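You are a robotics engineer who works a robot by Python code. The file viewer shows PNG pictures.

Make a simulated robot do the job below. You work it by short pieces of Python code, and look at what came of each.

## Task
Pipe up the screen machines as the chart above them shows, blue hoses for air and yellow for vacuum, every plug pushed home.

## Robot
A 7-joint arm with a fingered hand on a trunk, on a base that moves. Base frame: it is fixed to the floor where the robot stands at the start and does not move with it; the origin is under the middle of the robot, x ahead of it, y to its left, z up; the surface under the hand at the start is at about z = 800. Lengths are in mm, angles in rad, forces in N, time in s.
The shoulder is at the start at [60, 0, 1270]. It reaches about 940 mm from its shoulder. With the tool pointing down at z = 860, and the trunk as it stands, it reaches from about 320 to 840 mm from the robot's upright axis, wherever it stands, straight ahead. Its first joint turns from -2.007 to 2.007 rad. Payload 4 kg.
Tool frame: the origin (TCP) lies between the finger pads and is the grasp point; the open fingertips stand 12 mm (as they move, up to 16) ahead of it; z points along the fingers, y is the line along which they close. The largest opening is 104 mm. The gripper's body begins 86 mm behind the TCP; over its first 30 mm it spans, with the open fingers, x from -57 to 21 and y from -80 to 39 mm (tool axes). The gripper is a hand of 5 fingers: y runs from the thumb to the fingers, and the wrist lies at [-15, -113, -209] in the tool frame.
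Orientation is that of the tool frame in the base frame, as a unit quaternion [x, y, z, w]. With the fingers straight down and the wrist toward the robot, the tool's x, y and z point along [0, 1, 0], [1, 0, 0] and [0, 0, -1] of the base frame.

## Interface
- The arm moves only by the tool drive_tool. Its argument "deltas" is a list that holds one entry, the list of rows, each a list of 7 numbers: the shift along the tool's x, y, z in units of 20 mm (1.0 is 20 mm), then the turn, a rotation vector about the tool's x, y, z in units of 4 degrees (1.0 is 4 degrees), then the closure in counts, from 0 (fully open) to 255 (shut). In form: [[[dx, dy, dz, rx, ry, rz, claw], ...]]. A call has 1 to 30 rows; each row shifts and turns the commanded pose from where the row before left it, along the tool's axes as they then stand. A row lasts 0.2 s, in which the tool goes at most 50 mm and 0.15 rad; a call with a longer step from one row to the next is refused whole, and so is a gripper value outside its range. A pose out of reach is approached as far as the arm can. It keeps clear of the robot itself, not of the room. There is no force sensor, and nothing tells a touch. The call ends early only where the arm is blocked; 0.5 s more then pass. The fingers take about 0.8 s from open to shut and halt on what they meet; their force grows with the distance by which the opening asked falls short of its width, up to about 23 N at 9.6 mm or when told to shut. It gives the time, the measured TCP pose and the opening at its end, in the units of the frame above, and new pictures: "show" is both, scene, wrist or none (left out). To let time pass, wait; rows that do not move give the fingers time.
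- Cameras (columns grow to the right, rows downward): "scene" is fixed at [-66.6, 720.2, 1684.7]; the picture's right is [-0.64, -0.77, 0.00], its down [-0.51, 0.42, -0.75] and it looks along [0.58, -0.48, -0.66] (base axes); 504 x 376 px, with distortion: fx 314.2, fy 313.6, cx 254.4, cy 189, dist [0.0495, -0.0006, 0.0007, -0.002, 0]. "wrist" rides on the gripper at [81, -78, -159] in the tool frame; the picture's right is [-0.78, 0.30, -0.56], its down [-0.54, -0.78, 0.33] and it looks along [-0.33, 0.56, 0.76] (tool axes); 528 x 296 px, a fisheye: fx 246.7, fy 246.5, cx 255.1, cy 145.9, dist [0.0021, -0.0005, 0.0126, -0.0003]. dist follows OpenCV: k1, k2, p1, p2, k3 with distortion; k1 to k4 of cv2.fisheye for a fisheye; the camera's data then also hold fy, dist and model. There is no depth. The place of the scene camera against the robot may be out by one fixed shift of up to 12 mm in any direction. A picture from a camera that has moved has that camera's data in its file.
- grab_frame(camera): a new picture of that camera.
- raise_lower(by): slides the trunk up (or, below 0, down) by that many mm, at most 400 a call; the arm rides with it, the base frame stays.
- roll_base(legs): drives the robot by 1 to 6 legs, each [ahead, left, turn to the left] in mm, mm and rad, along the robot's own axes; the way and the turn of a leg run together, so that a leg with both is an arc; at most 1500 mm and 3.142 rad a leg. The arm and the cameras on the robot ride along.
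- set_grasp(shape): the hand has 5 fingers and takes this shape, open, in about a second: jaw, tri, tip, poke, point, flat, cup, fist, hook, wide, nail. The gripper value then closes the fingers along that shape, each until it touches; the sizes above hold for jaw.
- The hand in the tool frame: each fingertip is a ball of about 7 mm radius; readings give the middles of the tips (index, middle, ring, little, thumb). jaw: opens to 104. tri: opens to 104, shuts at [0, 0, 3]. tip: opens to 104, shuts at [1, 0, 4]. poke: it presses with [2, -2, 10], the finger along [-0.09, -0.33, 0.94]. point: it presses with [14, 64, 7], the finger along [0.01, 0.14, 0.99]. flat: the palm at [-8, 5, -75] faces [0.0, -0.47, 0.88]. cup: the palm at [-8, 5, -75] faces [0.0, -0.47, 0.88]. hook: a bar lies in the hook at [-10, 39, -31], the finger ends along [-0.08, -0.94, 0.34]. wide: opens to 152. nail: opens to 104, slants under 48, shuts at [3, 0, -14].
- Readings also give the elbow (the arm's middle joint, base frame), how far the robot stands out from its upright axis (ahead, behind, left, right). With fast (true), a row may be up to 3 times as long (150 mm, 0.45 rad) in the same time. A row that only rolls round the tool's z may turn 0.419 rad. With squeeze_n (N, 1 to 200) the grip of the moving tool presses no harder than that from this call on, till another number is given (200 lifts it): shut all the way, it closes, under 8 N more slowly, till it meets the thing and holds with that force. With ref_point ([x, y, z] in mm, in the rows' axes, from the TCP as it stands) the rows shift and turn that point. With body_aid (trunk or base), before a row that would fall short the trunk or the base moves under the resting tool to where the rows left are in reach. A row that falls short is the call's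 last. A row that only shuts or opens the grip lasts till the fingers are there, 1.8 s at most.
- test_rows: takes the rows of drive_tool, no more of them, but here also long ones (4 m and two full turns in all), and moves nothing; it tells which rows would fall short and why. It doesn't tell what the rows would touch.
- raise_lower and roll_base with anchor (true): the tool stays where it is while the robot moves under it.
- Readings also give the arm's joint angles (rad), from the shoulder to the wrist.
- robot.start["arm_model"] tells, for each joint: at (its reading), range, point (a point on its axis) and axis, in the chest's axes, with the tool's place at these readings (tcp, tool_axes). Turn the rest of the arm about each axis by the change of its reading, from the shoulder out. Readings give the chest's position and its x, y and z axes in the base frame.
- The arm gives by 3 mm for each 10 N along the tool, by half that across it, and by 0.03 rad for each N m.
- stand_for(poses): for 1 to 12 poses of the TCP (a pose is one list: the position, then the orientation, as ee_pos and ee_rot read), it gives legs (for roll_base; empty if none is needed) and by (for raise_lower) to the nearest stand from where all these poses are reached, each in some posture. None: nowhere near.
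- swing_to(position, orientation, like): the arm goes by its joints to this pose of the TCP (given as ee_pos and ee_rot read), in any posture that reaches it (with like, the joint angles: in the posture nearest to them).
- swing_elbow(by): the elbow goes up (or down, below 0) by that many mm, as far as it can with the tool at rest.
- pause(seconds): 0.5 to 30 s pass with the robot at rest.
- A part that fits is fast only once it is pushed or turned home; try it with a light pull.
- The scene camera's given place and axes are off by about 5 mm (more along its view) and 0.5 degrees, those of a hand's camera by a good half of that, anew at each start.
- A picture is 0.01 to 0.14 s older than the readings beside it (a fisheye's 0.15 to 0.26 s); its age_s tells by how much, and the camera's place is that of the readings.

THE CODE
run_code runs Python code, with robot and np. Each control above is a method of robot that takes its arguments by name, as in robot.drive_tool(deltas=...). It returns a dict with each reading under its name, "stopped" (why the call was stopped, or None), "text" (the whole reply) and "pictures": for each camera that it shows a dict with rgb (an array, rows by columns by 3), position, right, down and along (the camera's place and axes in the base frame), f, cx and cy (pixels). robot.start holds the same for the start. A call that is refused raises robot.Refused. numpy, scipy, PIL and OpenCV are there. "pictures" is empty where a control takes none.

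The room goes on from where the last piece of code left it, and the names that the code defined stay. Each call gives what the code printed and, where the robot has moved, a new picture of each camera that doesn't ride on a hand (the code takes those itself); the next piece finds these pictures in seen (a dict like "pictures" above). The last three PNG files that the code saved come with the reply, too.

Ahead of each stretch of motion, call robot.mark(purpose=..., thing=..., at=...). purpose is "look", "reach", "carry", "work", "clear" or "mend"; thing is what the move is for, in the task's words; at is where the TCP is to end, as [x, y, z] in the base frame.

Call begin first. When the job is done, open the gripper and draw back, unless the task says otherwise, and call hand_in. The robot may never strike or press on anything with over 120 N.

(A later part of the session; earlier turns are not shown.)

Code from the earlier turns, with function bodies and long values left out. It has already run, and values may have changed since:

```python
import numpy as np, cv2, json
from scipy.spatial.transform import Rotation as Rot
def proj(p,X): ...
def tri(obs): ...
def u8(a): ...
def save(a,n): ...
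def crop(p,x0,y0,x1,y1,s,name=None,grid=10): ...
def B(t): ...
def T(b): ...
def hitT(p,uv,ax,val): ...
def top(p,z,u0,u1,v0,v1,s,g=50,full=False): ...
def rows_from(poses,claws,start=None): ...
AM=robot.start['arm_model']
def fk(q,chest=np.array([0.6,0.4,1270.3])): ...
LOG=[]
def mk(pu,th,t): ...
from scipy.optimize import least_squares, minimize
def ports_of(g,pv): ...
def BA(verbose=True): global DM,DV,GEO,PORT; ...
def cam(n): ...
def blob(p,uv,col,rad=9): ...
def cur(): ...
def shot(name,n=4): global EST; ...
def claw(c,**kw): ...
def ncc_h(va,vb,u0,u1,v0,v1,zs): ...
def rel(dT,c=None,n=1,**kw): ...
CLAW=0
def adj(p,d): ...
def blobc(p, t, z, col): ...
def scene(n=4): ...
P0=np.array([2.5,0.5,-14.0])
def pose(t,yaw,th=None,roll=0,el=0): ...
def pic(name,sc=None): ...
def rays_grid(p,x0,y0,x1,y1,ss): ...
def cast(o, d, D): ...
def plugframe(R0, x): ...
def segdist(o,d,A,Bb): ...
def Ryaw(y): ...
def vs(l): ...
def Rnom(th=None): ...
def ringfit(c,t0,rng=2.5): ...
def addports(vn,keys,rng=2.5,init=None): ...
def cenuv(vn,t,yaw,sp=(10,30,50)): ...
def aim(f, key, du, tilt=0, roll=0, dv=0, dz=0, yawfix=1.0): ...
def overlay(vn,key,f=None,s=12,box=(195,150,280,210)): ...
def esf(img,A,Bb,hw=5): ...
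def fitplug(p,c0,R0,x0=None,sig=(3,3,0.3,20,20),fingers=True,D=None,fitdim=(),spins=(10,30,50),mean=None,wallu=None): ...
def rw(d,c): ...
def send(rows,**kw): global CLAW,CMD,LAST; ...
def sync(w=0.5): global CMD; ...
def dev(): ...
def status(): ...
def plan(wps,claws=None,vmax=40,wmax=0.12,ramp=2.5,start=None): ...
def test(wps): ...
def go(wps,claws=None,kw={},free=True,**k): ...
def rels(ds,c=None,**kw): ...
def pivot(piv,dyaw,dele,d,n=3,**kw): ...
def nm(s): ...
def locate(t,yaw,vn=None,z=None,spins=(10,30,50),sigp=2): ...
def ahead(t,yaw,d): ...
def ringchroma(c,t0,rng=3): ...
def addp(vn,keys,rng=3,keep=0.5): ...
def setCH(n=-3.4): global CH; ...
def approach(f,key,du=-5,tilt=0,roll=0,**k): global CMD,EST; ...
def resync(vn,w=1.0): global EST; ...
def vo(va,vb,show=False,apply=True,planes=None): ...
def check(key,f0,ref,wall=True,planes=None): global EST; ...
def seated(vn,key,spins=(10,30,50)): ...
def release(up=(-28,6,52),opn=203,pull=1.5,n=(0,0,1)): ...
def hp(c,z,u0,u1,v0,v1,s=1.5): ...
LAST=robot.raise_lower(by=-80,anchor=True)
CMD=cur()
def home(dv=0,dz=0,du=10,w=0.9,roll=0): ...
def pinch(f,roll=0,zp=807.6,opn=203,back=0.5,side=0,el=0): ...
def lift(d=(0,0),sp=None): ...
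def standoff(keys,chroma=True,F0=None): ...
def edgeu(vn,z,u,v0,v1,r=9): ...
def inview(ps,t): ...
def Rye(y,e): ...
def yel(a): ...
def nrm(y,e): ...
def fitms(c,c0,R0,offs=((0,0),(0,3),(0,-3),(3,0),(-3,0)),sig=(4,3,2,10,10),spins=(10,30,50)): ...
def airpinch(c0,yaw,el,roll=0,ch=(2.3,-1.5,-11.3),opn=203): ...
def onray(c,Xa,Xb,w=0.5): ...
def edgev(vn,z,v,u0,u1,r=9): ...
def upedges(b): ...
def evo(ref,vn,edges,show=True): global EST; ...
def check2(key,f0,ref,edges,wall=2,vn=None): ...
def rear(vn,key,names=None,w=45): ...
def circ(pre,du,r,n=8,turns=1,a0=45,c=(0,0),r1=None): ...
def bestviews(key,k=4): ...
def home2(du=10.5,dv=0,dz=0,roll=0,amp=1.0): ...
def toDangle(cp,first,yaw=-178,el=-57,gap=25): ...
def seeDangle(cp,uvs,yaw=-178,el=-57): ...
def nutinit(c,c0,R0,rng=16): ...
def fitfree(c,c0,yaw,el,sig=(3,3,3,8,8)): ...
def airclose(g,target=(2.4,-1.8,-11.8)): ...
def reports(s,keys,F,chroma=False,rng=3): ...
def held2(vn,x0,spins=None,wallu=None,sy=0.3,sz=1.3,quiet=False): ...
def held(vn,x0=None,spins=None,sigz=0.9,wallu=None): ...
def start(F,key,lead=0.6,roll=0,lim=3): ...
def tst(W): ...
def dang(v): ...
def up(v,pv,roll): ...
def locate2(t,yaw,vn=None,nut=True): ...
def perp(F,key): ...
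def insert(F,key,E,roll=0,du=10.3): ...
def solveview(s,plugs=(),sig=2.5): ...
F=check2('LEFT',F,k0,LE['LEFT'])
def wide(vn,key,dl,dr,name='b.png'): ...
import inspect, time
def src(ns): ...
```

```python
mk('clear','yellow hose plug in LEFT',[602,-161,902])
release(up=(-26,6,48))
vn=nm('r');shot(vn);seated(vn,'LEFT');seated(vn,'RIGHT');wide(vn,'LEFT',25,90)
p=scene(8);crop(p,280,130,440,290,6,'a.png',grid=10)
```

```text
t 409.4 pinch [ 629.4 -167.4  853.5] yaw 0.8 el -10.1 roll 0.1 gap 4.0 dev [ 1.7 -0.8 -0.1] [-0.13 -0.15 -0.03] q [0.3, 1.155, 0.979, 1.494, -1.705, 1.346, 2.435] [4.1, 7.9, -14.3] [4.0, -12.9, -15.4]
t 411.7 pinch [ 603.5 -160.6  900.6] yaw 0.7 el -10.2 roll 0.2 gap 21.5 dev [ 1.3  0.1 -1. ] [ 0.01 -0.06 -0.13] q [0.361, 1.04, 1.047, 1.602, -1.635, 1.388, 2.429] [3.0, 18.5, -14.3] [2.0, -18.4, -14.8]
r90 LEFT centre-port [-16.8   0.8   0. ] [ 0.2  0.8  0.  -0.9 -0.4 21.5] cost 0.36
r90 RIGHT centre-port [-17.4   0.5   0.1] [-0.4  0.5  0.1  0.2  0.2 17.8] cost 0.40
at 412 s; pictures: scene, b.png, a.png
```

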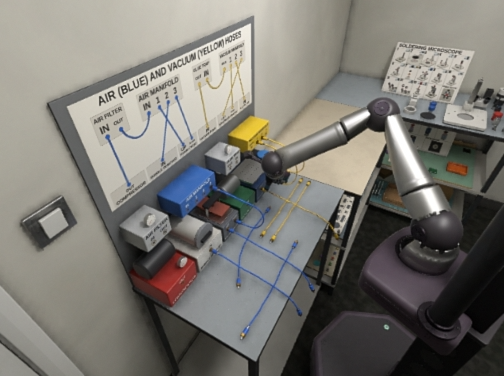

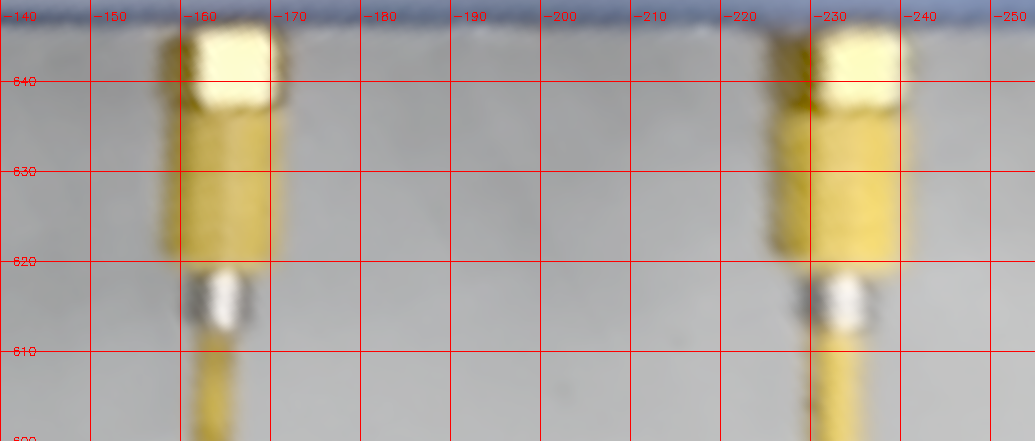

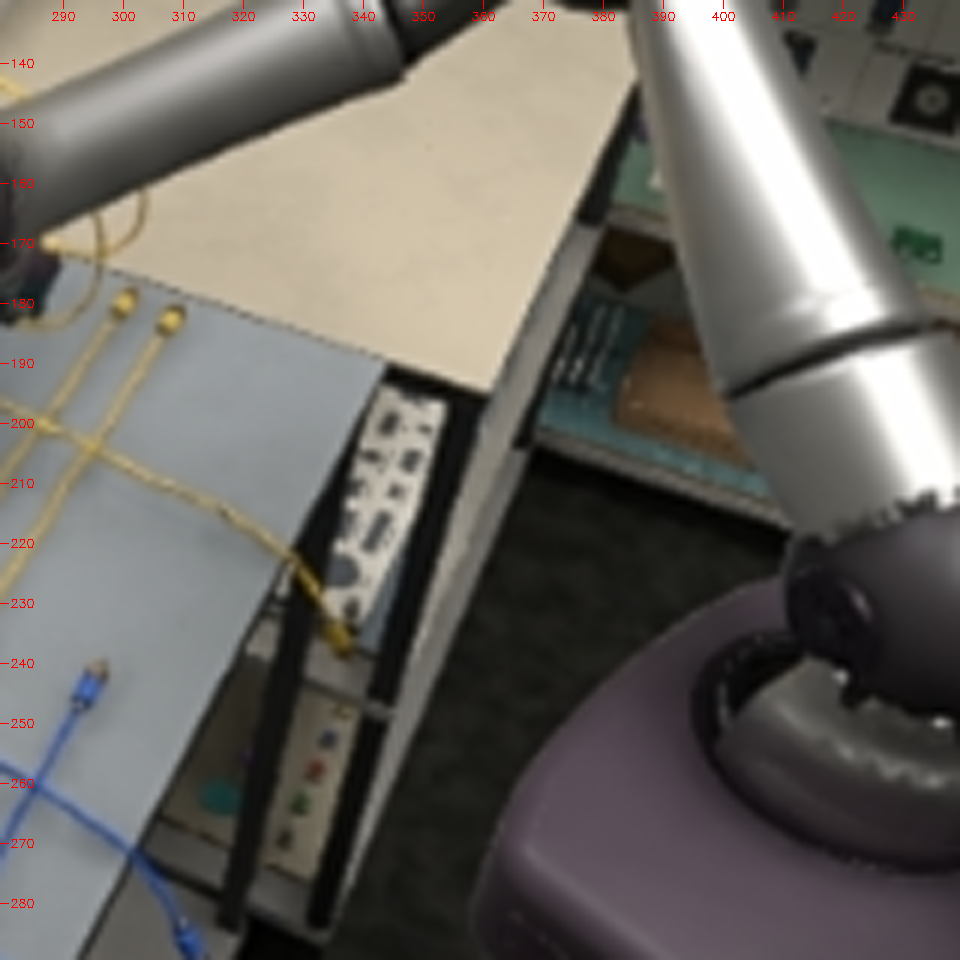

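```python
ec=hitT(p,(328.3,222.5),2,803);print(ec.round(1));cp=hitT(p,(336.2,235.4),1,ec[1]);print(cp.round(1))
print(T(PORT['V3']),T(PORT['V2']),T(PORT['V1']))
v=cp[1]-6
print(tst(dang(v)[1:]))
print(tst(dang(v)[1:]+up(v,-313,25)))
save(np.hstack([top(p,803,280,700,-420,100,1.6),]),'a.png')
crop(cam(vn),0,0,528,296,3,'b.png',grid=20);None
```

```text
[ 351.9 -157.4  803. ]
[ 312.6 -157.4  751. ]
[ 706.03807388 -313.22205195 1013.17177461] [ 706.03807388 -275.21591895 1013.17177461] [ 706.03807388 -237.19535248 1013.17177461]
ok
would fall short: row 8, 9 (row 8: joint 6, 7 at its end (1 is at the shoulder); short by 9.0 mm and 0.07 rad; another posture of the arm reaches the
at 412 s; pictures: scene, a.png, b.png
```

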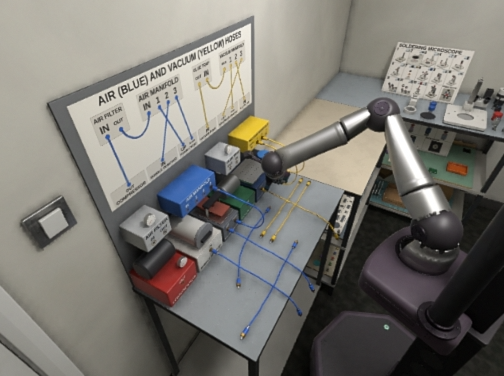

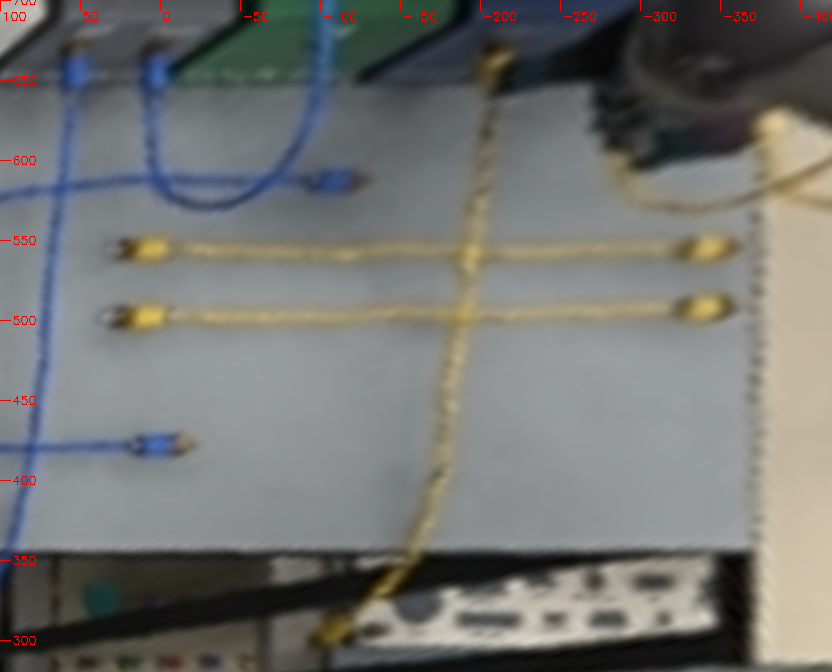

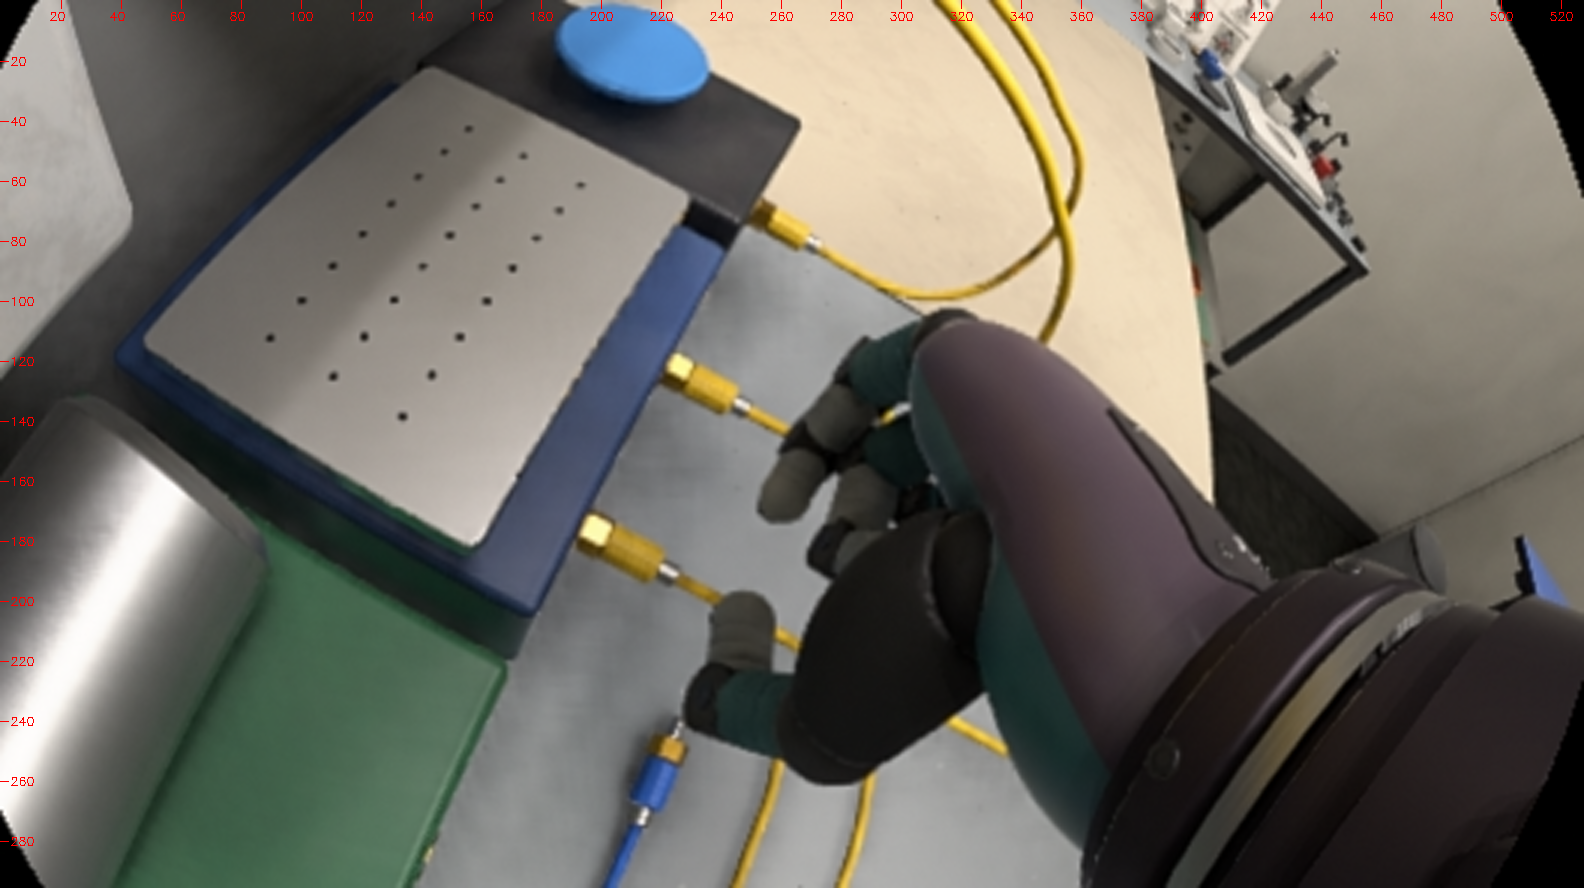

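```python
print([ (j['range'],j['at']) for j in robot.start['arm_model']['joints']] if 'joints' in robot.start['arm_model'] else robot.start['arm_model'])
t=robot.test_rows(deltas=[rows_from(dang(v)[1:],[CLAW]*6,CMD)]);print({k:t[k] for k in t if k!='pictures'})
print(test(dang(v)[1:]+up(v,-313,25)))
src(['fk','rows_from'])
for L in LOG[-60:]: print(L['time'],np.round(T(L['ee_pos'])),L['joint angles'])
```

```text
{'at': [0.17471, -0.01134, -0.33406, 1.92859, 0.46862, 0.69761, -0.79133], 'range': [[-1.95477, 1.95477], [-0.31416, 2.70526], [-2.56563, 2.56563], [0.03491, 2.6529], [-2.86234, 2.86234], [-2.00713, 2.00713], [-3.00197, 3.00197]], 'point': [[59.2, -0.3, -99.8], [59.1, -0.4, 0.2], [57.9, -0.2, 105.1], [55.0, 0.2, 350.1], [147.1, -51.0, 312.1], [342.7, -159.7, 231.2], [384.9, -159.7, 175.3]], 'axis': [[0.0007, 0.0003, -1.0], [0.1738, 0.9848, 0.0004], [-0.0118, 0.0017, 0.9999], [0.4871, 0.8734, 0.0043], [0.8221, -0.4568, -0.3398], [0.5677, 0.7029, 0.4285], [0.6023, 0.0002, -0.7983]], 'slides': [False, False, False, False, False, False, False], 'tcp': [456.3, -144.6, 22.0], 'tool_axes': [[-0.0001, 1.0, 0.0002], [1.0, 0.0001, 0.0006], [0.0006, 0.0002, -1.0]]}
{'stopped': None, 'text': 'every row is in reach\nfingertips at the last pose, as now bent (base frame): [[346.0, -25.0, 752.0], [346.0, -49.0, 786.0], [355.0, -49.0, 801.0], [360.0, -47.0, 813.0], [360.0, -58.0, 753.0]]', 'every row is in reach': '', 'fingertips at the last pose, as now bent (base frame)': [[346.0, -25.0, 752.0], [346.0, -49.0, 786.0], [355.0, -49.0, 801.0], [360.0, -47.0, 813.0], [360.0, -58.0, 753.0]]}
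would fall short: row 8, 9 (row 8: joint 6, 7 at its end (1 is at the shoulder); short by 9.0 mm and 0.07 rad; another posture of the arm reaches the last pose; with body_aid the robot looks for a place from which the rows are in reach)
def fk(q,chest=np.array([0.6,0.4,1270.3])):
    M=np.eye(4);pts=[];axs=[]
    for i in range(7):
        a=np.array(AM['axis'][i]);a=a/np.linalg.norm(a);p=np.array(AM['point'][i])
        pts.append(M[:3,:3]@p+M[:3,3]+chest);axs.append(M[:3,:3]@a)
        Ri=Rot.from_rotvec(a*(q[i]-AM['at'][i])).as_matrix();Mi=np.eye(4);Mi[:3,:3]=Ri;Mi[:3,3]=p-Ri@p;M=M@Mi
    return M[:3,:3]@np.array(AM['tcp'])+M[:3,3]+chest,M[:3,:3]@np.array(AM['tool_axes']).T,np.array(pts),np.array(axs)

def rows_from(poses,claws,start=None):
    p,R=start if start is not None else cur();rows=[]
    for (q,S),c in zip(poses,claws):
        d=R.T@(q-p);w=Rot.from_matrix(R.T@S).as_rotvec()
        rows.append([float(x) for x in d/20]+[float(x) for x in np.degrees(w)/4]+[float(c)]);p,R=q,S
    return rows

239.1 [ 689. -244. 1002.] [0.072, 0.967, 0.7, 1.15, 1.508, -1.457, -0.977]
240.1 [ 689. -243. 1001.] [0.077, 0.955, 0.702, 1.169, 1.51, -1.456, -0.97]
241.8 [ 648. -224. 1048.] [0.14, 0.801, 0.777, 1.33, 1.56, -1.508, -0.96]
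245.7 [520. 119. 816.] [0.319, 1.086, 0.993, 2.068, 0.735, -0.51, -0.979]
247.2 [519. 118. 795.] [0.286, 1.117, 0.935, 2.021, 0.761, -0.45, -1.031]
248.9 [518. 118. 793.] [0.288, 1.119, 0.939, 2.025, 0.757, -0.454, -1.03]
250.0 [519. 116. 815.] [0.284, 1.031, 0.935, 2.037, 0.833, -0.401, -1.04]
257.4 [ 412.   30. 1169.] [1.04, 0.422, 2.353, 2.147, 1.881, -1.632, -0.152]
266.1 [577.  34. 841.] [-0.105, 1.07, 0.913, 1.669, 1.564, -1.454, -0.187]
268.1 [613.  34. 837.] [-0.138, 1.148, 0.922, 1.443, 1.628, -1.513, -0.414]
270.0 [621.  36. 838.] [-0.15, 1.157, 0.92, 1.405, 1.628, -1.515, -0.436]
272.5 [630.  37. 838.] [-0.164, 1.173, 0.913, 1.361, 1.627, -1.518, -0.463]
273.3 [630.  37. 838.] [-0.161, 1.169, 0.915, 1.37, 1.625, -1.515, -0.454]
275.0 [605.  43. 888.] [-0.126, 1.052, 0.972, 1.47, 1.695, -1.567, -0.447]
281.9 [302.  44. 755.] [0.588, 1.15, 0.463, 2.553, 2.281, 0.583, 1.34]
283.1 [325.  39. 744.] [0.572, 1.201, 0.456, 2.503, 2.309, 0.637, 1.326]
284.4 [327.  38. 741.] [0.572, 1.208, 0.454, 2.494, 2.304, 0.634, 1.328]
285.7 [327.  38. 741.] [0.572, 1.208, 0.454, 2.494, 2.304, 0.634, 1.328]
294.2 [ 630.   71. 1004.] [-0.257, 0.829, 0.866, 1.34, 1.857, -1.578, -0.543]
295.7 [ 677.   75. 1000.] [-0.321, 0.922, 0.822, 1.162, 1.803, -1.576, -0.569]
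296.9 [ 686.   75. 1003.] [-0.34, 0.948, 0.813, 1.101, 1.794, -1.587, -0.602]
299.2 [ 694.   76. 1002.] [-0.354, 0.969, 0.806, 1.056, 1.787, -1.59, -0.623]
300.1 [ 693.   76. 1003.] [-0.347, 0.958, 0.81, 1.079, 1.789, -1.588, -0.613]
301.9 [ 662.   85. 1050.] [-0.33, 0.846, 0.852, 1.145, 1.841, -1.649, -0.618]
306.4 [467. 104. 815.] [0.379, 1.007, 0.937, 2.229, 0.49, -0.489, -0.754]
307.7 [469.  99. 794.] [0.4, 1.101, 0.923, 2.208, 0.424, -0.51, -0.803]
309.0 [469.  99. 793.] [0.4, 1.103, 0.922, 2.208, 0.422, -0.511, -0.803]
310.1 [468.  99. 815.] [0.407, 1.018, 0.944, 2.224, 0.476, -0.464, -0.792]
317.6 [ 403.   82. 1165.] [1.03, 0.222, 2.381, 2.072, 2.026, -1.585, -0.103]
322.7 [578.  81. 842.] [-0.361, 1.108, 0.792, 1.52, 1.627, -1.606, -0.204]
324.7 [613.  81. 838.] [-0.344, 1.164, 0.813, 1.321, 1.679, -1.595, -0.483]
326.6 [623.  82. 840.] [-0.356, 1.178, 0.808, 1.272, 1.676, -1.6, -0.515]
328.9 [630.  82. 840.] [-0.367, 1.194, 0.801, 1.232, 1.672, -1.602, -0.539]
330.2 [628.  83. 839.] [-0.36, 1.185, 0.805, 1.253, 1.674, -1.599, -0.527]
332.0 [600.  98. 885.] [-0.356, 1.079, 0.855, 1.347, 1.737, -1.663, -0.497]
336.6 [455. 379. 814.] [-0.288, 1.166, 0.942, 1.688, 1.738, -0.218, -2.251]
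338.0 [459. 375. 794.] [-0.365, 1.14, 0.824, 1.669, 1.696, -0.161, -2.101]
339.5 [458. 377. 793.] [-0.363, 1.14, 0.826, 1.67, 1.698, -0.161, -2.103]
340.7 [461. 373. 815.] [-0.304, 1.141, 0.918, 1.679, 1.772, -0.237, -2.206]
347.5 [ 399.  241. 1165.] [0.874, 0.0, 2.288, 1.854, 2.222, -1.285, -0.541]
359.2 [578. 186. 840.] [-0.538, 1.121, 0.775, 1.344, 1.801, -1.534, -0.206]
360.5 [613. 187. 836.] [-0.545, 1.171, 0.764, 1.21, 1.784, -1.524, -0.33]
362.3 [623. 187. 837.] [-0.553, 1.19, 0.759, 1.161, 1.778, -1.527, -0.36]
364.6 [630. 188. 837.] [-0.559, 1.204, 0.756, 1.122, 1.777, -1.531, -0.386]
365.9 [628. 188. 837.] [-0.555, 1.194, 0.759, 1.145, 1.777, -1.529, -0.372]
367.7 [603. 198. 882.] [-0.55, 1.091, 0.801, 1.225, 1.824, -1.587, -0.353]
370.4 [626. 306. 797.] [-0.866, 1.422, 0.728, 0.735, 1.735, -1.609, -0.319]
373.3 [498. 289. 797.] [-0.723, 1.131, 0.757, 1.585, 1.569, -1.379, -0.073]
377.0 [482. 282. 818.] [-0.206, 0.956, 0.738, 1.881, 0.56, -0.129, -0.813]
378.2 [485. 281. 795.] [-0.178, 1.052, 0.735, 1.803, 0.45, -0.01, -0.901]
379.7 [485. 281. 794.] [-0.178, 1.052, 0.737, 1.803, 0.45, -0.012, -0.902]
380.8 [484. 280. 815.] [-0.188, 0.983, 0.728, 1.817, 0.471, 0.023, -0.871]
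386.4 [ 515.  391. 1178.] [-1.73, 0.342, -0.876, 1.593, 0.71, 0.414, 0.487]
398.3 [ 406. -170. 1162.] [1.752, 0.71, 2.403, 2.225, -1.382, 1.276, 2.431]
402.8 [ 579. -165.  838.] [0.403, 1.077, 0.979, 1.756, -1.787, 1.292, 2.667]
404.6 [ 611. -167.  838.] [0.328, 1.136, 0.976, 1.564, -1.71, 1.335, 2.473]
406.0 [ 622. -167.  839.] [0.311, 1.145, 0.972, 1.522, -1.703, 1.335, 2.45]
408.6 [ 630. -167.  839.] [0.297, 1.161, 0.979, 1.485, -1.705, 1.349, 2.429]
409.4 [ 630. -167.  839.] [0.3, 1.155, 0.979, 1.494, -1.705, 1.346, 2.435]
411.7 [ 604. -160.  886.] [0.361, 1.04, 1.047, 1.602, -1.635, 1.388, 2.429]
at 412 s; pictures: scene
```

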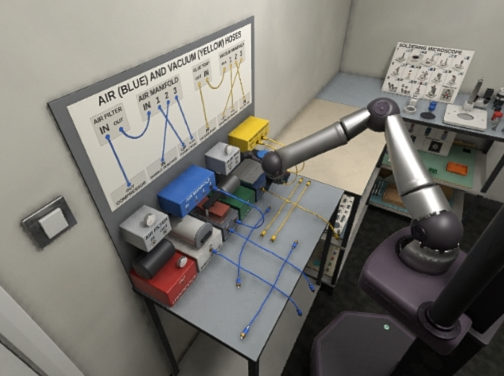

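```python
print({k:v_ for k,v_ in LAST.items() if k not in('pictures','text')})
RNG=np.array(AM['range'])
def chest(): 
    for k in LAST:
        if 'chest' in k: return LAST[k]
print(chest())
print([ (L['time'],L['joint angles'],np.round(T(L['ee_pos'])).tolist()) for L in LOG if L['joint angles'][5]>0.2 and L['joint angles'][4]>1])
```

```text
{'stopped': None, 'time': 411.7, 'ee_pos': [621.3, 65.6, 886.4], 'ee_rot': [0.977, 0.186, 0.101, -0.021], 'finger_gap': 21.5, 'shape': 'nail', 'fingertips': [[3.0, 18.5, -14.3], [-9.0, -4.0, -48.2], [-24.7, -6.8, -54.9], [-35.6, -7.6, -61.4], [2.0, -18.4, -14.8]], 'joint angles': [0.361, 1.04, 1.047, 1.602, -1.635, 1.388, 2.429], 'elbow': [343.4, -108.9, 1247.7], "joints allow a turn about the tool's z of": [1.92, -6.283], 'trunk travel left (down, up)': [-650.0, 340.0], 'robot x, y, heading': [-0.8, 3.2, -0.004], 'stands out': [645.0, 276.0, 276.0, 276.0], 'chest position': [1.5, 0.9, 1069.9], 'chest axes': [[1.0, 0.0, -0.0019], [0.0, 1.0, -0.0006], [0.0019, 0.0006, 1.0]]}
[1.5, 0.9, 1069.9]
[(5.9, [0.393, 0.843, -0.103, 1.367, 1.08, 1.023, -1.197], [552.0, -313.0, 1002.0]), (7.9, [0.162, 0.653, 0.051, 1.826, 1.333, 0.668, -1.389], [555.0, -108.0, 979.0]), (9.8, [-0.119, 0.634, 0.272, 1.965, 1.894, 0.323, -1.71], [559.0, 90.0, 966.0]), (12.1, [-0.838, 0.777, -0.063, 1.784, 2.548, 0.265, -1.881], [569.0, 279.0, 933.0]), (13.8, [-0.983, 1.091, -0.237, 1.573, 2.665, 0.414, -1.841], [607.0, 301.0, 838.0]), (15.1, [-0.983, 1.159, -0.241, 1.541, 2.704, 0.445, -1.866], [606.0, 301.0, 812.0]), (17.0, [-0.983, 1.161, -0.241, 1.541, 2.705, 0.447, -1.866], [606.0, 300.0, 813.0]), (18.7, [-0.981, 1.164, -0.241, 1.536, 2.702, 0.449, -1.862], [608.0, 301.0, 813.0]), (20.0, [-0.979, 1.164, -0.239, 1.539, 2.7, 0.449, -1.862], [606.0, 299.0, 810.0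]), (21.9, [-0.86, 0.887, -0.134, 1.707, 2.489, 0.318, -1.798], [590.0, 270.0, 898.0]), (25.3, [-1.148, 1.072, -0.389, 1.552, 2.583, 0.243, -1.709], [602.0, 304.0, 850.0]), (26.4, [-1.148, 1.026, -0.37, 1.6, 2.559, 0.232, -1.7], [589.0, 303.0, 857.0]), (28.1, [-1.361, 1.196, -0.513, 1.501, 2.501, 0.225, -1.395], [565.0, 360.0, 811.0]), (29.3, [-1.375, 1.248, -0.534, 1.477, 2.532, 0.237, -1.379], [565.0, 359.0, 794.0]), (30.2, [-1.377, 1.248, -0.534, 1.475, 2.532, 0.236, -1.379], [565.0, 359.0, 794.0]), (103.9, [-0.618, 1.515, -1.143, 1.34, 1.019, 0.527, 0.958], [614.0, -334.0, 837.0]), (105.5, [-0.611, 1.527, -1.161, 1.302, 1.002, 0.555, 0.99], [623.0, -334.0, 840.0]), (281.9, [0.588, 1.15, 0.463, 2.553, 2.281, 0.583, 1.34], [302.0, 44.0, 755.0]), (283.1, [0.572, 1.201, 0.456, 2.503, 2.309, 0.637, 1.326], [325.0, 39.0, 744.0]), (284.4, [0.572, 1.208, 0.454, 2.494, 2.304, 0.634, 1.328], [327.0, 38.0, 741.0]), (285.7, [0.572, 1.208, 0.454, 2.494, 2.304, 0.634, 1.328], [327.0, 38.0, 741.0])]
at 412 s; pictures: none, as the robot has not moved
```

```python
def ik(ps,q0,w=0.02,ch=None):
    ch=np.array(LAST['chest position']) if ch is None else ch
    def f(q):
        p_,R_,_,_=fk(q,ch);return np.r_[(p_-ps[0]),300*Rot.from_matrix(R_@ps[1].T).as_rotvec(),w*100*(q-q0)*np.array([1,1,3,1,.3,.3,.3])]
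    o=least_squares(f,np.clip(q0,RNG[:,0]+1e-3,RNG[:,1]-1e-3),bounds=(RNG[:,0],RNG[:,1]));return o.x,np.linalg.norm(o.fun[:6])
qn=np.array(LAST['joint angles']);chp=np.array(LAST['chest position'])
print(fk(qn,chp)[0],LAST['ee_pos'])
qu=np.array([qn[0],qn[1],qn[2],qn[3],qn[4]+np.pi,-qn[5],qn[6]-np.pi]);qu,e=ik(cur(),qu);print('unflipped here',qu.round(2),e)
for name,q0 in (('unflipped',qu),('flipped',qn)):
    q=q0.copy();print(name)
    ps,_=plan(dang(v)[1:]+up(v,-313,25),vmax=60,wmax=0.2)
    for ps_ in ps:
        q,e=ik(ps_,q);print(T(ps_[0]+ps_[1]@P0).round(0),round(yel(ps_[1]@Rnom()[:,0])[0]),q.round(2),round(e,1),'elbow',T(fk(q,chp)[2][3]).round(0))
```

```text
elbow [ 282. -222. 1248.]
[ 566. -160.  903.] -8 [ 0.38  1.01  1.05  1.68  1.57 -1.46 -0.54] 0.0 elbow [ 275. -221. 1257.]
[ 525. -159.  905.] -19 [ 0.39  0.97  1.05  1.75  1.66 -1.53 -0.34] 0.0 elbow [ 268. -219. 1267.]
[ 498. -158.  905.] -30 [ 0.39  0.97  1.05  1.77  1.76 -1.6  -0.17] 0.0 elbow [ 268. -217. 1269.]
[ 477. -156.  904.] -42 [ 0.38  0.98  1.05  1.75  1.86 -1.66 -0.02] 0.0 elbow [ 270. -218. 1265.]
[ 460. -155.  901.] -53 [ 0.38  1.    1.05  1.72  1.96 -1.71  0.13] 0.0 elbow [ 272. -221. 1260.]
[ 445. -154.  898.] -64 [ 0.4   1.02  1.05  1.7   2.05 -1.74  0.27] 0.0 elbow [ 272. -226. 1254.]
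[ 430. -153.  895.] -75 [ 0.42  1.03  1.04  1.67  2.15 -1.75  0.41] 0.0 elbow [ 269. -234. 1249.]
[ 415. -154.  890.] -86 [ 0.47  1.04  1.04  1.67  2.24 -1.73  0.53] 0.0 elbow [ 260. -245. 1247.]
[ 401. -154.  883.] -97 [ 0.52  1.05  1.04  1.66  2.33 -1.68  0.63] 0.0 elbow [ 248. -257. 1243.]
[ 388. -154.  875.] -108 [ 0.59  1.06  1.03  1.67  2.41 -1.63  0.73] 0.0 elbow [ 234. -271. 1240.]
[ 375. -155.  866.] -119 [ 0.67  1.08  1.03  1.69  2.49 -1.56  0.83] 0.0 elbow [ 215. -285. 1236.]
[ 361. -156.  858.] -129 [ 0.77  1.06  1.02  1.75  2.56 -1.44  0.87] 0.0 elbow [ 186. -298. 1240.]
[ 347. -158.  849.] -138 [ 0.9   1.04  1.02  1.84  2.63 -1.29  0.85] 0.0 elbow [ 148. -309. 1247.]
[ 333. -159.  840.] -148 [ 1.04  1.03  1.01  1.92  2.69 -1.14  0.81] 0.0 elbow [ 107. -317. 1249.]
[ 320. -161.  827.] -158 [ 1.18  1.06  1.    2.    2.75 -0.99  0.76] 0.0 elbow [  65. -326. 1242.]
[ 307. -162.  809.] -165 [ 1.33  1.11  0.98  2.09  2.75 -0.82  0.68] 0.0 elbow [  17. -332. 1225.]
[ 296. -163.  782.] -173 [ 1.5   1.25  0.95  2.16  2.67 -0.66  0.6 ] 0.0 elbow [ -40. -338. 1182.]
[ 316. -163.  751.] -178 [ 1.53  1.4   0.93  2.12  2.57 -0.56  0.62] 0.0 elbow [ -52. -348. 1128.]
[ 319. -163.  774.] -178 [ 1.39  1.25  0.96  2.11  2.64 -0.63  0.83] 0.0 elbow [  -2. -347. 1182.]
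[ 324. -164.  802.] -176 [ 1.25  1.12  0.98  2.05  2.7  -0.78  0.99] 0.0 elbow [  44. -336. 1223.]
[ 332. -164.  827.] -172 [ 1.11  1.06  0.99  1.95  2.73 -0.98  1.13] 0.0 elbow [  87. -324. 1242.]
[ 342. -165.  852.] -169 [ 0.97  1.05  1.    1.82  2.73 -1.21  1.26] 0.0 elbow [ 127. -316. 1245.]
[ 354. -168.  876.] -161 [ 0.86  1.04  1.    1.72  2.71 -1.4   1.27] 0.0 elbow [ 159. -305. 1248.]
[ 369. -177.  901.] -150 [ 0.76  1.03  1.01  1.62  2.67 -1.57  1.19] 0.0 elbow [ 186. -291. 1252.]
[ 386. -188.  923.] -139 [ 0.67  1.02  1.01  1.53  2.6  -1.73  1.1 ] 0.0 elbow [ 210. -278. 1252.]
[ 402. -199.  943.] -128 [ 0.59  1.03  1.02  1.45  2.52 -1.86  0.99] 0.0 elbow [ 231. -265. 1251.]
[ 419. -209.  959.] -117 [ 0.53  1.01  1.02  1.41  2.43 -1.93  0.82] 0.0 elbow [ 241. -253. 1256.]
[ 436. -219.  973.] -106 [ 0.49  0.99  1.02  1.38  2.32 -1.98  0.65] 0.0 elbow [ 249. -242. 1262.]
[ 453. -229.  986.] -95 [ 0.46  0.97  1.03  1.38  2.22 -1.99  0.46] 0.0 elbow [ 252. -234. 1268.]
[ 469. -238.  996.] -84 [ 0.46  0.93  1.03  1.4   2.12 -1.94  0.28] 0.0 elbow [ 247. -227. 1280.]
[ 484. -246. 1006.] -73 [ 0.48  0.87  1.03  1.44  2.06 -1.85  0.11] 0.0 elbow [ 235. -221. 1295.]
[ 500. -254. 1014.] -62 [ 0.51  0.81  1.04  1.49  2.01 -1.73 -0.06] 0.0 elbow [ 220. -216. 1310.]
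[ 516. -262. 1019.] -51 [ 0.55  0.77  1.04  1.53  1.96 -1.59 -0.22] 0.0 elbow [ 204. -214. 1322.]
[ 533. -274. 1020.] -40 [ 0.61  0.74  1.04  1.55  1.94 -1.44 -0.41] 0.0 elbow [ 189. -216. 1329.]
[ 549. -294. 1020.] -30 [ 0.68  0.74  1.04  1.53  1.97 -1.28 -0.63] 0.0 elbow [ 174. -225. 1329.]
[ 568. -312. 1020.] -19 [ 0.74  0.76  1.03  1.48  2.02 -1.15 -0.89] 0.0 elbow [ 167. -237. 1323.]
[ 594. -319. 1020.] -9 [ 0.74  0.83  1.03  1.37  2.09 -1.08 -1.16] 0.0 elbow [ 173. -250. 1307.]
[ 645. -316. 1017.] -2 [ 0.58  0.97  1.03  1.08  2.11 -1.22 -1.38] 0.0 elbow [ 226. -256. 1267.]
[ 680. -316. 1017.] -3 [ 0.43  1.08  1.03  0.83  2.06 -1.36 -1.42] 0.0 elbow [ 272. -242. 1236.]
[ 692. -316. 1017.] -4 [ 0.38  1.11  1.03  0.72  2.04 -1.41 -1.44] 0.0 elbow [ 288. -234. 1225.]
flipped
[ 594. -160.  902.] -1 [ 0.36  1.04  1.05  1.62 -1.62  1.41  2.47] 0.0 elbow [ 282. -222. 1248.]
[ 566. -160.  903.] -8 [ 0.38  1.01  1.05  1.68 -1.57  1.46  2.61] 0.0 elbow [ 275. -221. 1257.]
[ 525. -159.  905.] -19 [ 0.39  0.97  1.05  1.75 -1.48  1.53  2.81] 0.0 elbow [ 268. -219. 1267.]
[ 498. -158.  905.] -30 [ 0.39  0.97  1.05  1.77 -1.38  1.6   2.98] 0.0 elbow [ 267. -217. 1269.]
[ 477. -156.  904.] -42 [ 0.12  0.75  0.62  1.75 -1.02  1.39  3.  ] 0.3 elbow [ 269. -132. 1326.]
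[ 460. -155.  901.] -53 [-0.12  0.69  0.29  1.72 -0.75  1.32  3.  ] 0.2 elbow [ 274.  -76. 1339.]
[ 445. -154.  898.] -64 [-0.29  0.69  0.03  1.7  -0.52  1.3   3.  ] 0.1 elbow [ 280.  -38. 1339.]
[ 430. -153.  895.] -75 [-0.41  0.72 -0.19  1.67 -0.3   1.32  3.  ] 0.1 elbow [ 287.   -9. 1333.]
[ 415. -154.  890.] -86 [-0.46  0.75 -0.32  1.67 -0.12  1.34  3.  ] 0.0 elbow [ 293.    2. 1327.]
[ 401. -154.  883.] -97 [-0.49  0.78 -0.45  1.66  0.06  1.36  3.  ] 0.0 elbow [ 302.   10. 1318.]
[ 388. -154.  875.] -108 [-0.51  0.83 -0.56  1.67  0.23  1.39  3.  ] 0.0 elbow [ 311.   16. 1307.]
[ 375. -155.  866.] -119 [-0.51  0.87 -0.66  1.69  0.4   1.42  3.  ] 0.0 elbow [ 322.   18. 1295.]
[ 361. -156.  858.] -129 [-0.45  0.86 -0.68  1.75  0.52  1.41  3.  ] 0.0 elbow [ 322.    2. 1297.]
[ 347. -158.  849.] -138 [-0.37  0.84 -0.69  1.84  0.65  1.36  2.94] 0.0 elbow [ 317.  -19. 1304.]
[ 333. -159.  840.] -148 [-0.28  0.83 -0.69  1.92  0.79  1.33  2.85] 0.0 elbow [ 314.  -42. 1306.]
[ 320. -161.  827.] -158 [-0.19  0.85 -0.7   2.    0.94  1.33  2.74] 0.0 elbow [ 316.  -67. 1301.]
[ 307. -162.  809.] -165 [-0.1   0.9  -0.7   2.09  1.13  1.32  2.54] 0.0 elbow [ 322.  -93. 1287.]
[ 296. -163.  782.] -173 [-0.01  1.03 -0.7   2.16  1.35  1.39  2.29] 0.0 elbow [ 337. -125. 1251.]
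[ 316. -163.  751.] -178 [-0.02  1.17 -0.68  2.12  1.55  1.48  2.2 ] 0.0 elbow [ 361. -130. 1205.]
[ 319. -163.  774.] -178 [-0.08  1.03 -0.69  2.11  1.38  1.34  2.51] 0.0 elbow [ 344. -104. 1251.]
[ 324. -164.  802.] -176 [-0.15  0.91 -0.69  2.05  1.16  1.28  2.83] 0.0 elbow [ 328.  -79. 1284.]
[ 332. -164.  827.] -172 [-0.43  1.05 -0.98  1.95  1.14  1.52  3.  ] 0.1 elbow [ 360.   -2. 1245.]
[ 342. -165.  852.] -169 [-0.65  1.47 -1.41  1.83  1.29  2.01  3.  ] 3.9 elbow [ 391.   76. 1105.]
[ 354. -168.  876.] -161 [-0.68  1.43 -1.43  1.73  1.14  2.01  3.  ] 6.5 elbow [ 386.   87. 1118.]
[ 369. -177.  901.] -150 [-0.7   1.39 -1.44  1.62  1.    2.    2.97] 0.0 elbow [ 382.   93. 1133.]
[ 386. -188.  923.] -139 [-0.72  1.36 -1.44  1.53  0.87  1.98  2.9 ] 0.0 elbow [ 378.   97. 1144.]
[ 402. -199.  943.] -128 [-0.74  1.34 -1.44  1.45  0.75  1.95  2.8 ] 0.0 elbow [ 374.  103. 1151.]
[ 419. -209.  959.] -117 [-0.76  1.31 -1.44  1.41  0.66  1.9   2.68] 0.0 elbow [ 369.  110. 1161.]
[ 436. -219.  973.] -106 [-0.79  1.28 -1.45  1.39  0.59  1.82  2.55] 0.0 elbow [ 363.  116. 1170.]
[ 453. -229.  986.] -95 [-0.81  1.26 -1.45  1.38  0.53  1.73  2.42] 0.0 elbow [ 356.  124. 1179.]
[ 469. -238.  996.] -84 [-0.85  1.22 -1.45  1.4   0.49  1.61  2.28] 0.0 elbow [ 347.  132. 1191.]
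[ 484. -246. 1006.] -73 [-0.88  1.17 -1.46  1.44  0.48  1.47  2.14] 0.0 elbow [ 337.  138. 1207.]
[ 500. -254. 1014.] -62 [-0.91  1.12 -1.46  1.49  0.49  1.33  1.99] 0.0 elbow [ 326.  141. 1223.]
[ 516. -262. 1019.] -51 [-0.92  1.08 -1.46  1.53  0.54  1.19  1.81] 0.0 elbow [ 319.  140. 1236.]
[ 533. -274. 1020.] -40 [-0.89  1.05 -1.46  1.55  0.65  1.08  1.57] 0.0 elbow [ 320.  130. 1244.]
[ 549. -294. 1020.] -30 [-0.8   1.04 -1.46  1.53  0.82  1.04  1.28] 0.0 elbow [ 331.  106. 1247.]
[ 568. -312. 1020.] -19 [-0.69  1.06 -1.46  1.48  1.01  1.07  0.99] 0.0 elbow [ 346.   76. 1242.]
[ 594. -319. 1020.] -9 [-0.58  1.1  -1.45  1.37  1.18  1.16  0.78] 0.0 elbow [ 361.   46. 1230.]
[ 645. -316. 1017.] -2 [-0.45  1.18 -1.45  1.08  1.22  1.32  0.8 ] 0.0 elbow [ 380.    6. 1203.]
[ 680. -316. 1017.] -3 [-0.35  1.24 -1.44  0.83  1.2   1.41  0.98] 0.0 elbow [ 387.  -25. 1185.]
[ 692. -316. 1017.] -4 [-0.31  1.25 -1.44  0.72  1.2   1.44  1.04] 0.0 elbow [ 389.  -39. 1180.]
at 412 s; pictures: none, as the robot has not moved
```

```python
def up2(v,pv,roll):
    return [pose([320,v,785],-174,el=-50),pose([346,v-2,858],-156,el=-30),pose([400,v-15+(pv-v)*.1,938],-124,el=-12),pose([460,v-25+(pv-v)*.3,995],-88,el=-3),pose([520,v+(pv-v)*.65-15,1028],-45,roll=roll*.4),pose([585,pv-8,1028],-10,roll=roll*.9),pose([630,pv-3,1019],-1,el=-3,roll=roll),pose([692,pv-3,1017],-4,el=-8,roll=roll)]
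print(tst(dang(v)[1:]+up2(v,-313,25)))
def sim(W,q=None,step=1):
    q=np.array(LAST['joint angles']) if q is None else q
    ps,_=plan(W,vmax=60,wmax=0.2)
    for i,ps_ in enumerate(ps):
        q,e=ik(ps_,q)
        if i%step==0 or i==len(ps)-1: print(T(ps_[0]+ps_[1]@P0).round(0),round(yel(ps_[1]@Rnom()[:,0])[0]),q.round(2),round(e,1),'elbow',T(fk(q,np.array(LAST['chest position']))[2][3]).round(0))
sim(dang(v)[1:]+up2(v,-313,25),step=2)
```

```text
ok
[ 594. -160.  902.] -1 [ 0.36  1.04  1.05  1.62 -1.62  1.41  2.47] 0.0 elbow [ 281. -222. 1248.]
[ 525. -159.  905.] -19 [ 0.39  0.97  1.05  1.75 -1.48  1.53  2.81] 0.0 elbow [ 268. -219. 1267.]
[ 477. -156.  904.] -42 [ 0.11  0.75  0.62  1.75 -1.02  1.39  3.  ] 0.3 elbow [ 269. -131. 1326.]
[ 445. -154.  898.] -64 [-0.29  0.7   0.03  1.7  -0.51  1.3   3.  ] 0.1 elbow [ 280.  -38. 1339.]
[ 415. -154.  890.] -86 [-0.46  0.75 -0.33  1.67 -0.11  1.34  3.  ] 0.0 elbow [ 294.    2. 1327.]
[ 388. -154.  875.] -109 [-0.51  0.83 -0.57  1.67  0.24  1.39  3.  ] 0.0 elbow [ 312.   16. 1307.]
[ 361. -156.  858.] -130 [-0.45  0.86 -0.68  1.75  0.52  1.4   3.  ] 0.0 elbow [ 322.    1. 1298.]
[ 332. -160.  839.] -148 [-0.28  0.83 -0.69  1.92  0.79  1.33  2.85] 0.0 elbow [ 314.  -44. 1306.]
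[ 307. -162.  808.] -166 [-0.09  0.91 -0.7   2.09  1.13  1.32  2.53] 0.0 elbow [ 322.  -95. 1286.]
[ 317. -163.  751.] -178 [-0.02  1.17 -0.68  2.12  1.54  1.47  2.22] 0.0 elbow [ 360. -129. 1208.]
[ 333. -164.  829.] -163 [-0.17  0.85 -0.69  2.    1.02  1.33  2.76] 0.0 elbow [ 314.  -73. 1302.]
[ 360. -170.  883.] -146 [-0.38  0.82 -0.79  1.79  0.71  1.49  3.  ] 0.0 elbow [ 313.  -17. 1308.]
[ 394. -190.  931.] -127 [-0.51  0.87 -0.85  1.55  0.46  1.66  3.  ] 0.0 elbow [ 322.   17. 1295.]
[ 431. -213.  970.] -106 [-0.57  0.87 -0.85  1.42  0.22  1.66  2.85] 0.0 elbow [ 318.   35. 1297.]
[ 466. -237.  999.] -84 [-0.64  0.83 -0.85  1.39  0.    1.54  2.65] 0.0 elbow [ 306.   48. 1306.]
[ 496. -258. 1021.] -62 [-0.67  0.71 -0.85  1.48 -0.11  1.26  2.4 ] 0.0 elbow [ 274.   49. 1336.]
[ 527. -282. 1028.] -40 [-0.64  0.63 -0.85  1.55 -0.08  0.96  2.05] 0.0 elbow [ 255.   35. 1353.]
[ 562. -315. 1028.] -19 [-0.47  0.66 -0.85  1.48  0.3   0.82  1.38] 0.0 elbow [ 270.    1. 1347.]
[ 645. -316. 1018.] -2 [-0.3   0.9  -0.85  1.08  0.63  1.07  1.  ] 0.0 elbow [ 330.  -38. 1288.]
[ 692. -316. 1017.] -4 [-0.22  1.06 -0.85  0.72  0.61  1.28  1.17] 0.0 elbow [ 359.  -66. 1240.]
at 412 s; pictures: scene
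```

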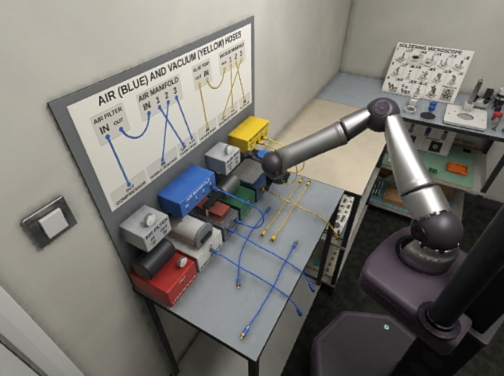

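```python
cp=np.array([313.5,-163,751.]);mk('reach','loose end of the yellow hose from LEFT',cp)
toDangle(cp,[pose([510,cp[1]+10,905],-25,el=-8)])
vn=nm('h');c=shot(vn);a=crop(c,130,110,350,270,5,None,grid=20)
for d in (-17,0,17): cv2.circle(a,tuple(int(i) for i in (proj(c,B(cp)+Rye(-178,-57)[:,0]*d)-[130,110]+.5)*5),3,(255,0,0),-1)
save(a,'b.png')
f2=fitfree(c,B(cp),-178,-57)
```

```text
t 418.0 pinch [ 291.1 -165.9  766.1] yaw -177.8 el -56.8 roll -0.0 gap 21.5 dev [-1.5 -2.1  1.5] [0.01 0.2  0.23] q [0.211, 1.014, -0.515, 2.175, 1.365, 1.279, 2.19] [3.0, 18.5, -14.3] [2.0, -18.4, -14.8]
init 0.33 [-1  3] fit [ 310.9 -166.9  752.7] [179.5 -61.3] cost 0.11 [0.2 0.4 0.8 1.1 2.1 2. ]
at 418 s; pictures: scene, b.png, a.png
```

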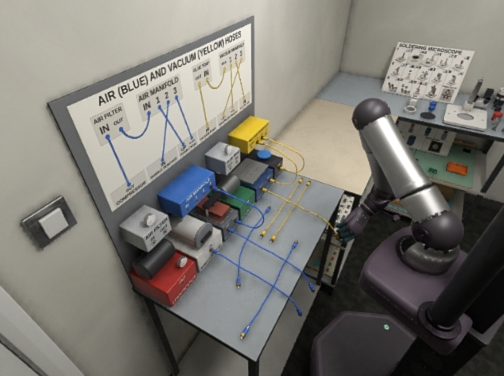

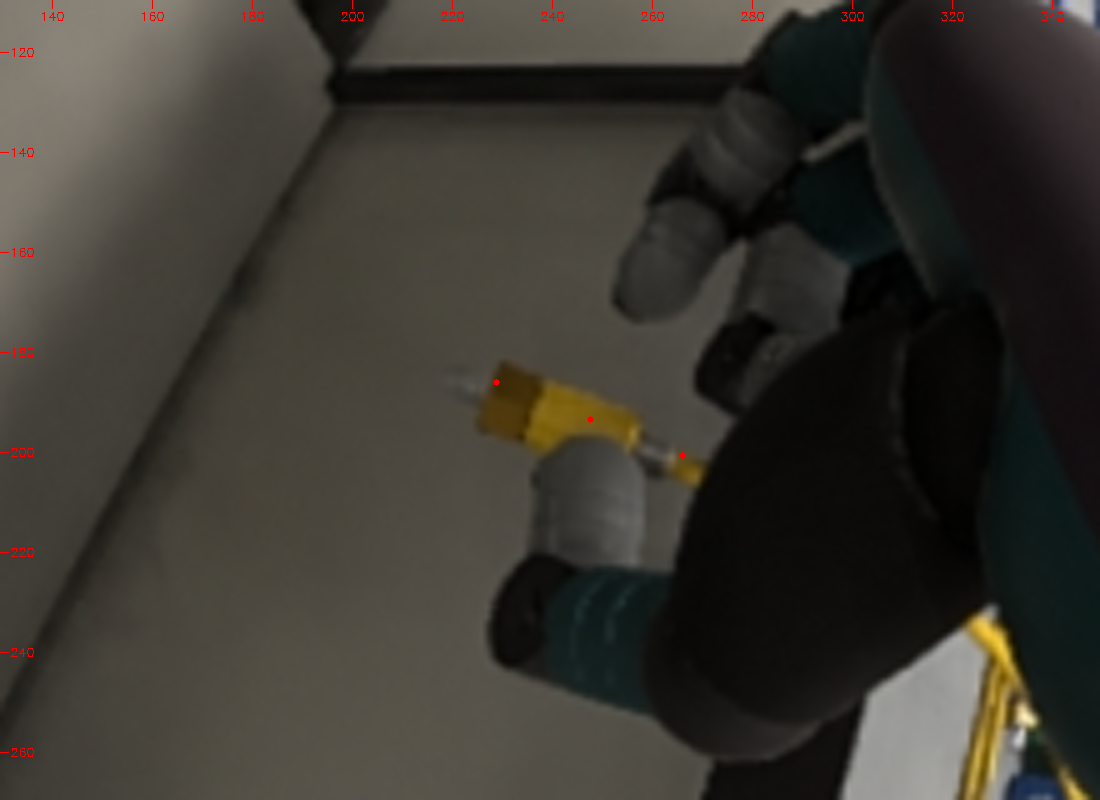

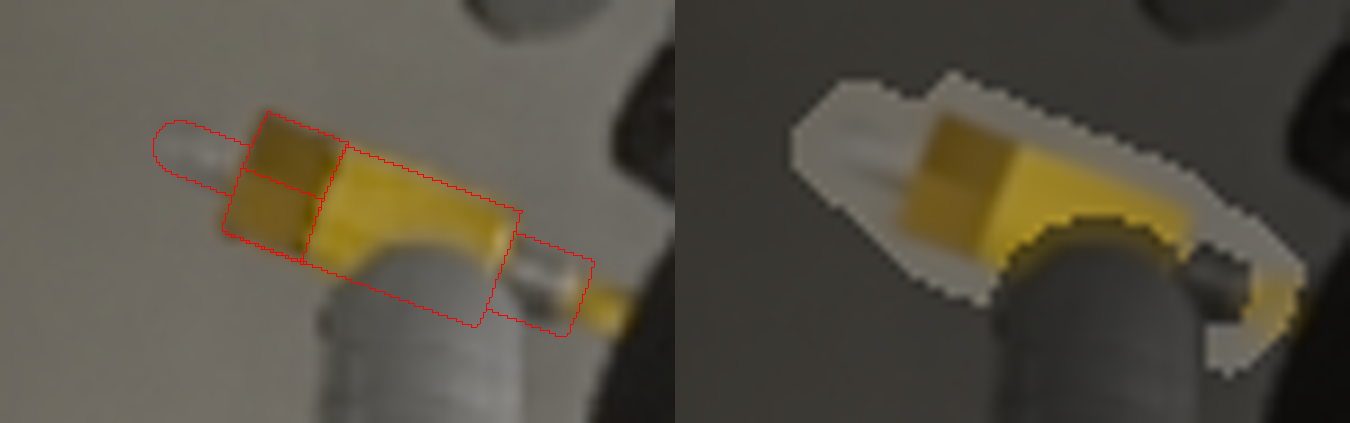

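```python
X,e=tri([(p,(336.2,235.4)),(c,proj(c,f2['c']))]);print(T(X).round(1),e)
airpinch(f2['c'],-180,-59,ch=(2.3,-1.5,-10.8))
vn=nm('h');c=shot(vn);g=fitfree(c,f2['c'],-180,-60)
tp,tR=c['tool2'];print(tR.T@(g['c']-tp))
crop(c,130,110,350,270,5,'b.png',grid=20);None
```

```text
[ 314.7 -162.7  748.2] [array([-0.2, -0.7]), array([-1.6, -2.5])]
t 419.2 pinch [ 309.5 -162.3  754.6] yaw 179.7 el -59.5 roll 0.0 gap 21.5 dev [ 0.6  2.6 -0.5] [-0.03 -0.45 -0.32] q [0.229, 1.047, -0.461, 2.161, 1.452, 1.272, 2.157] [3.0, 18.5, -14.3] [2.0, -18.4, -14.8]
init 0.33 [1 0] fit [ 312.  -166.2  753.2] [179.5 -65.1] cost 0.19 [0.1 0.2 0.4 0.9 1.7 2.7]
[ 1.5243726  -2.69607117 -9.90873734]
at 419 s; pictures: scene, a.png, b.png
```

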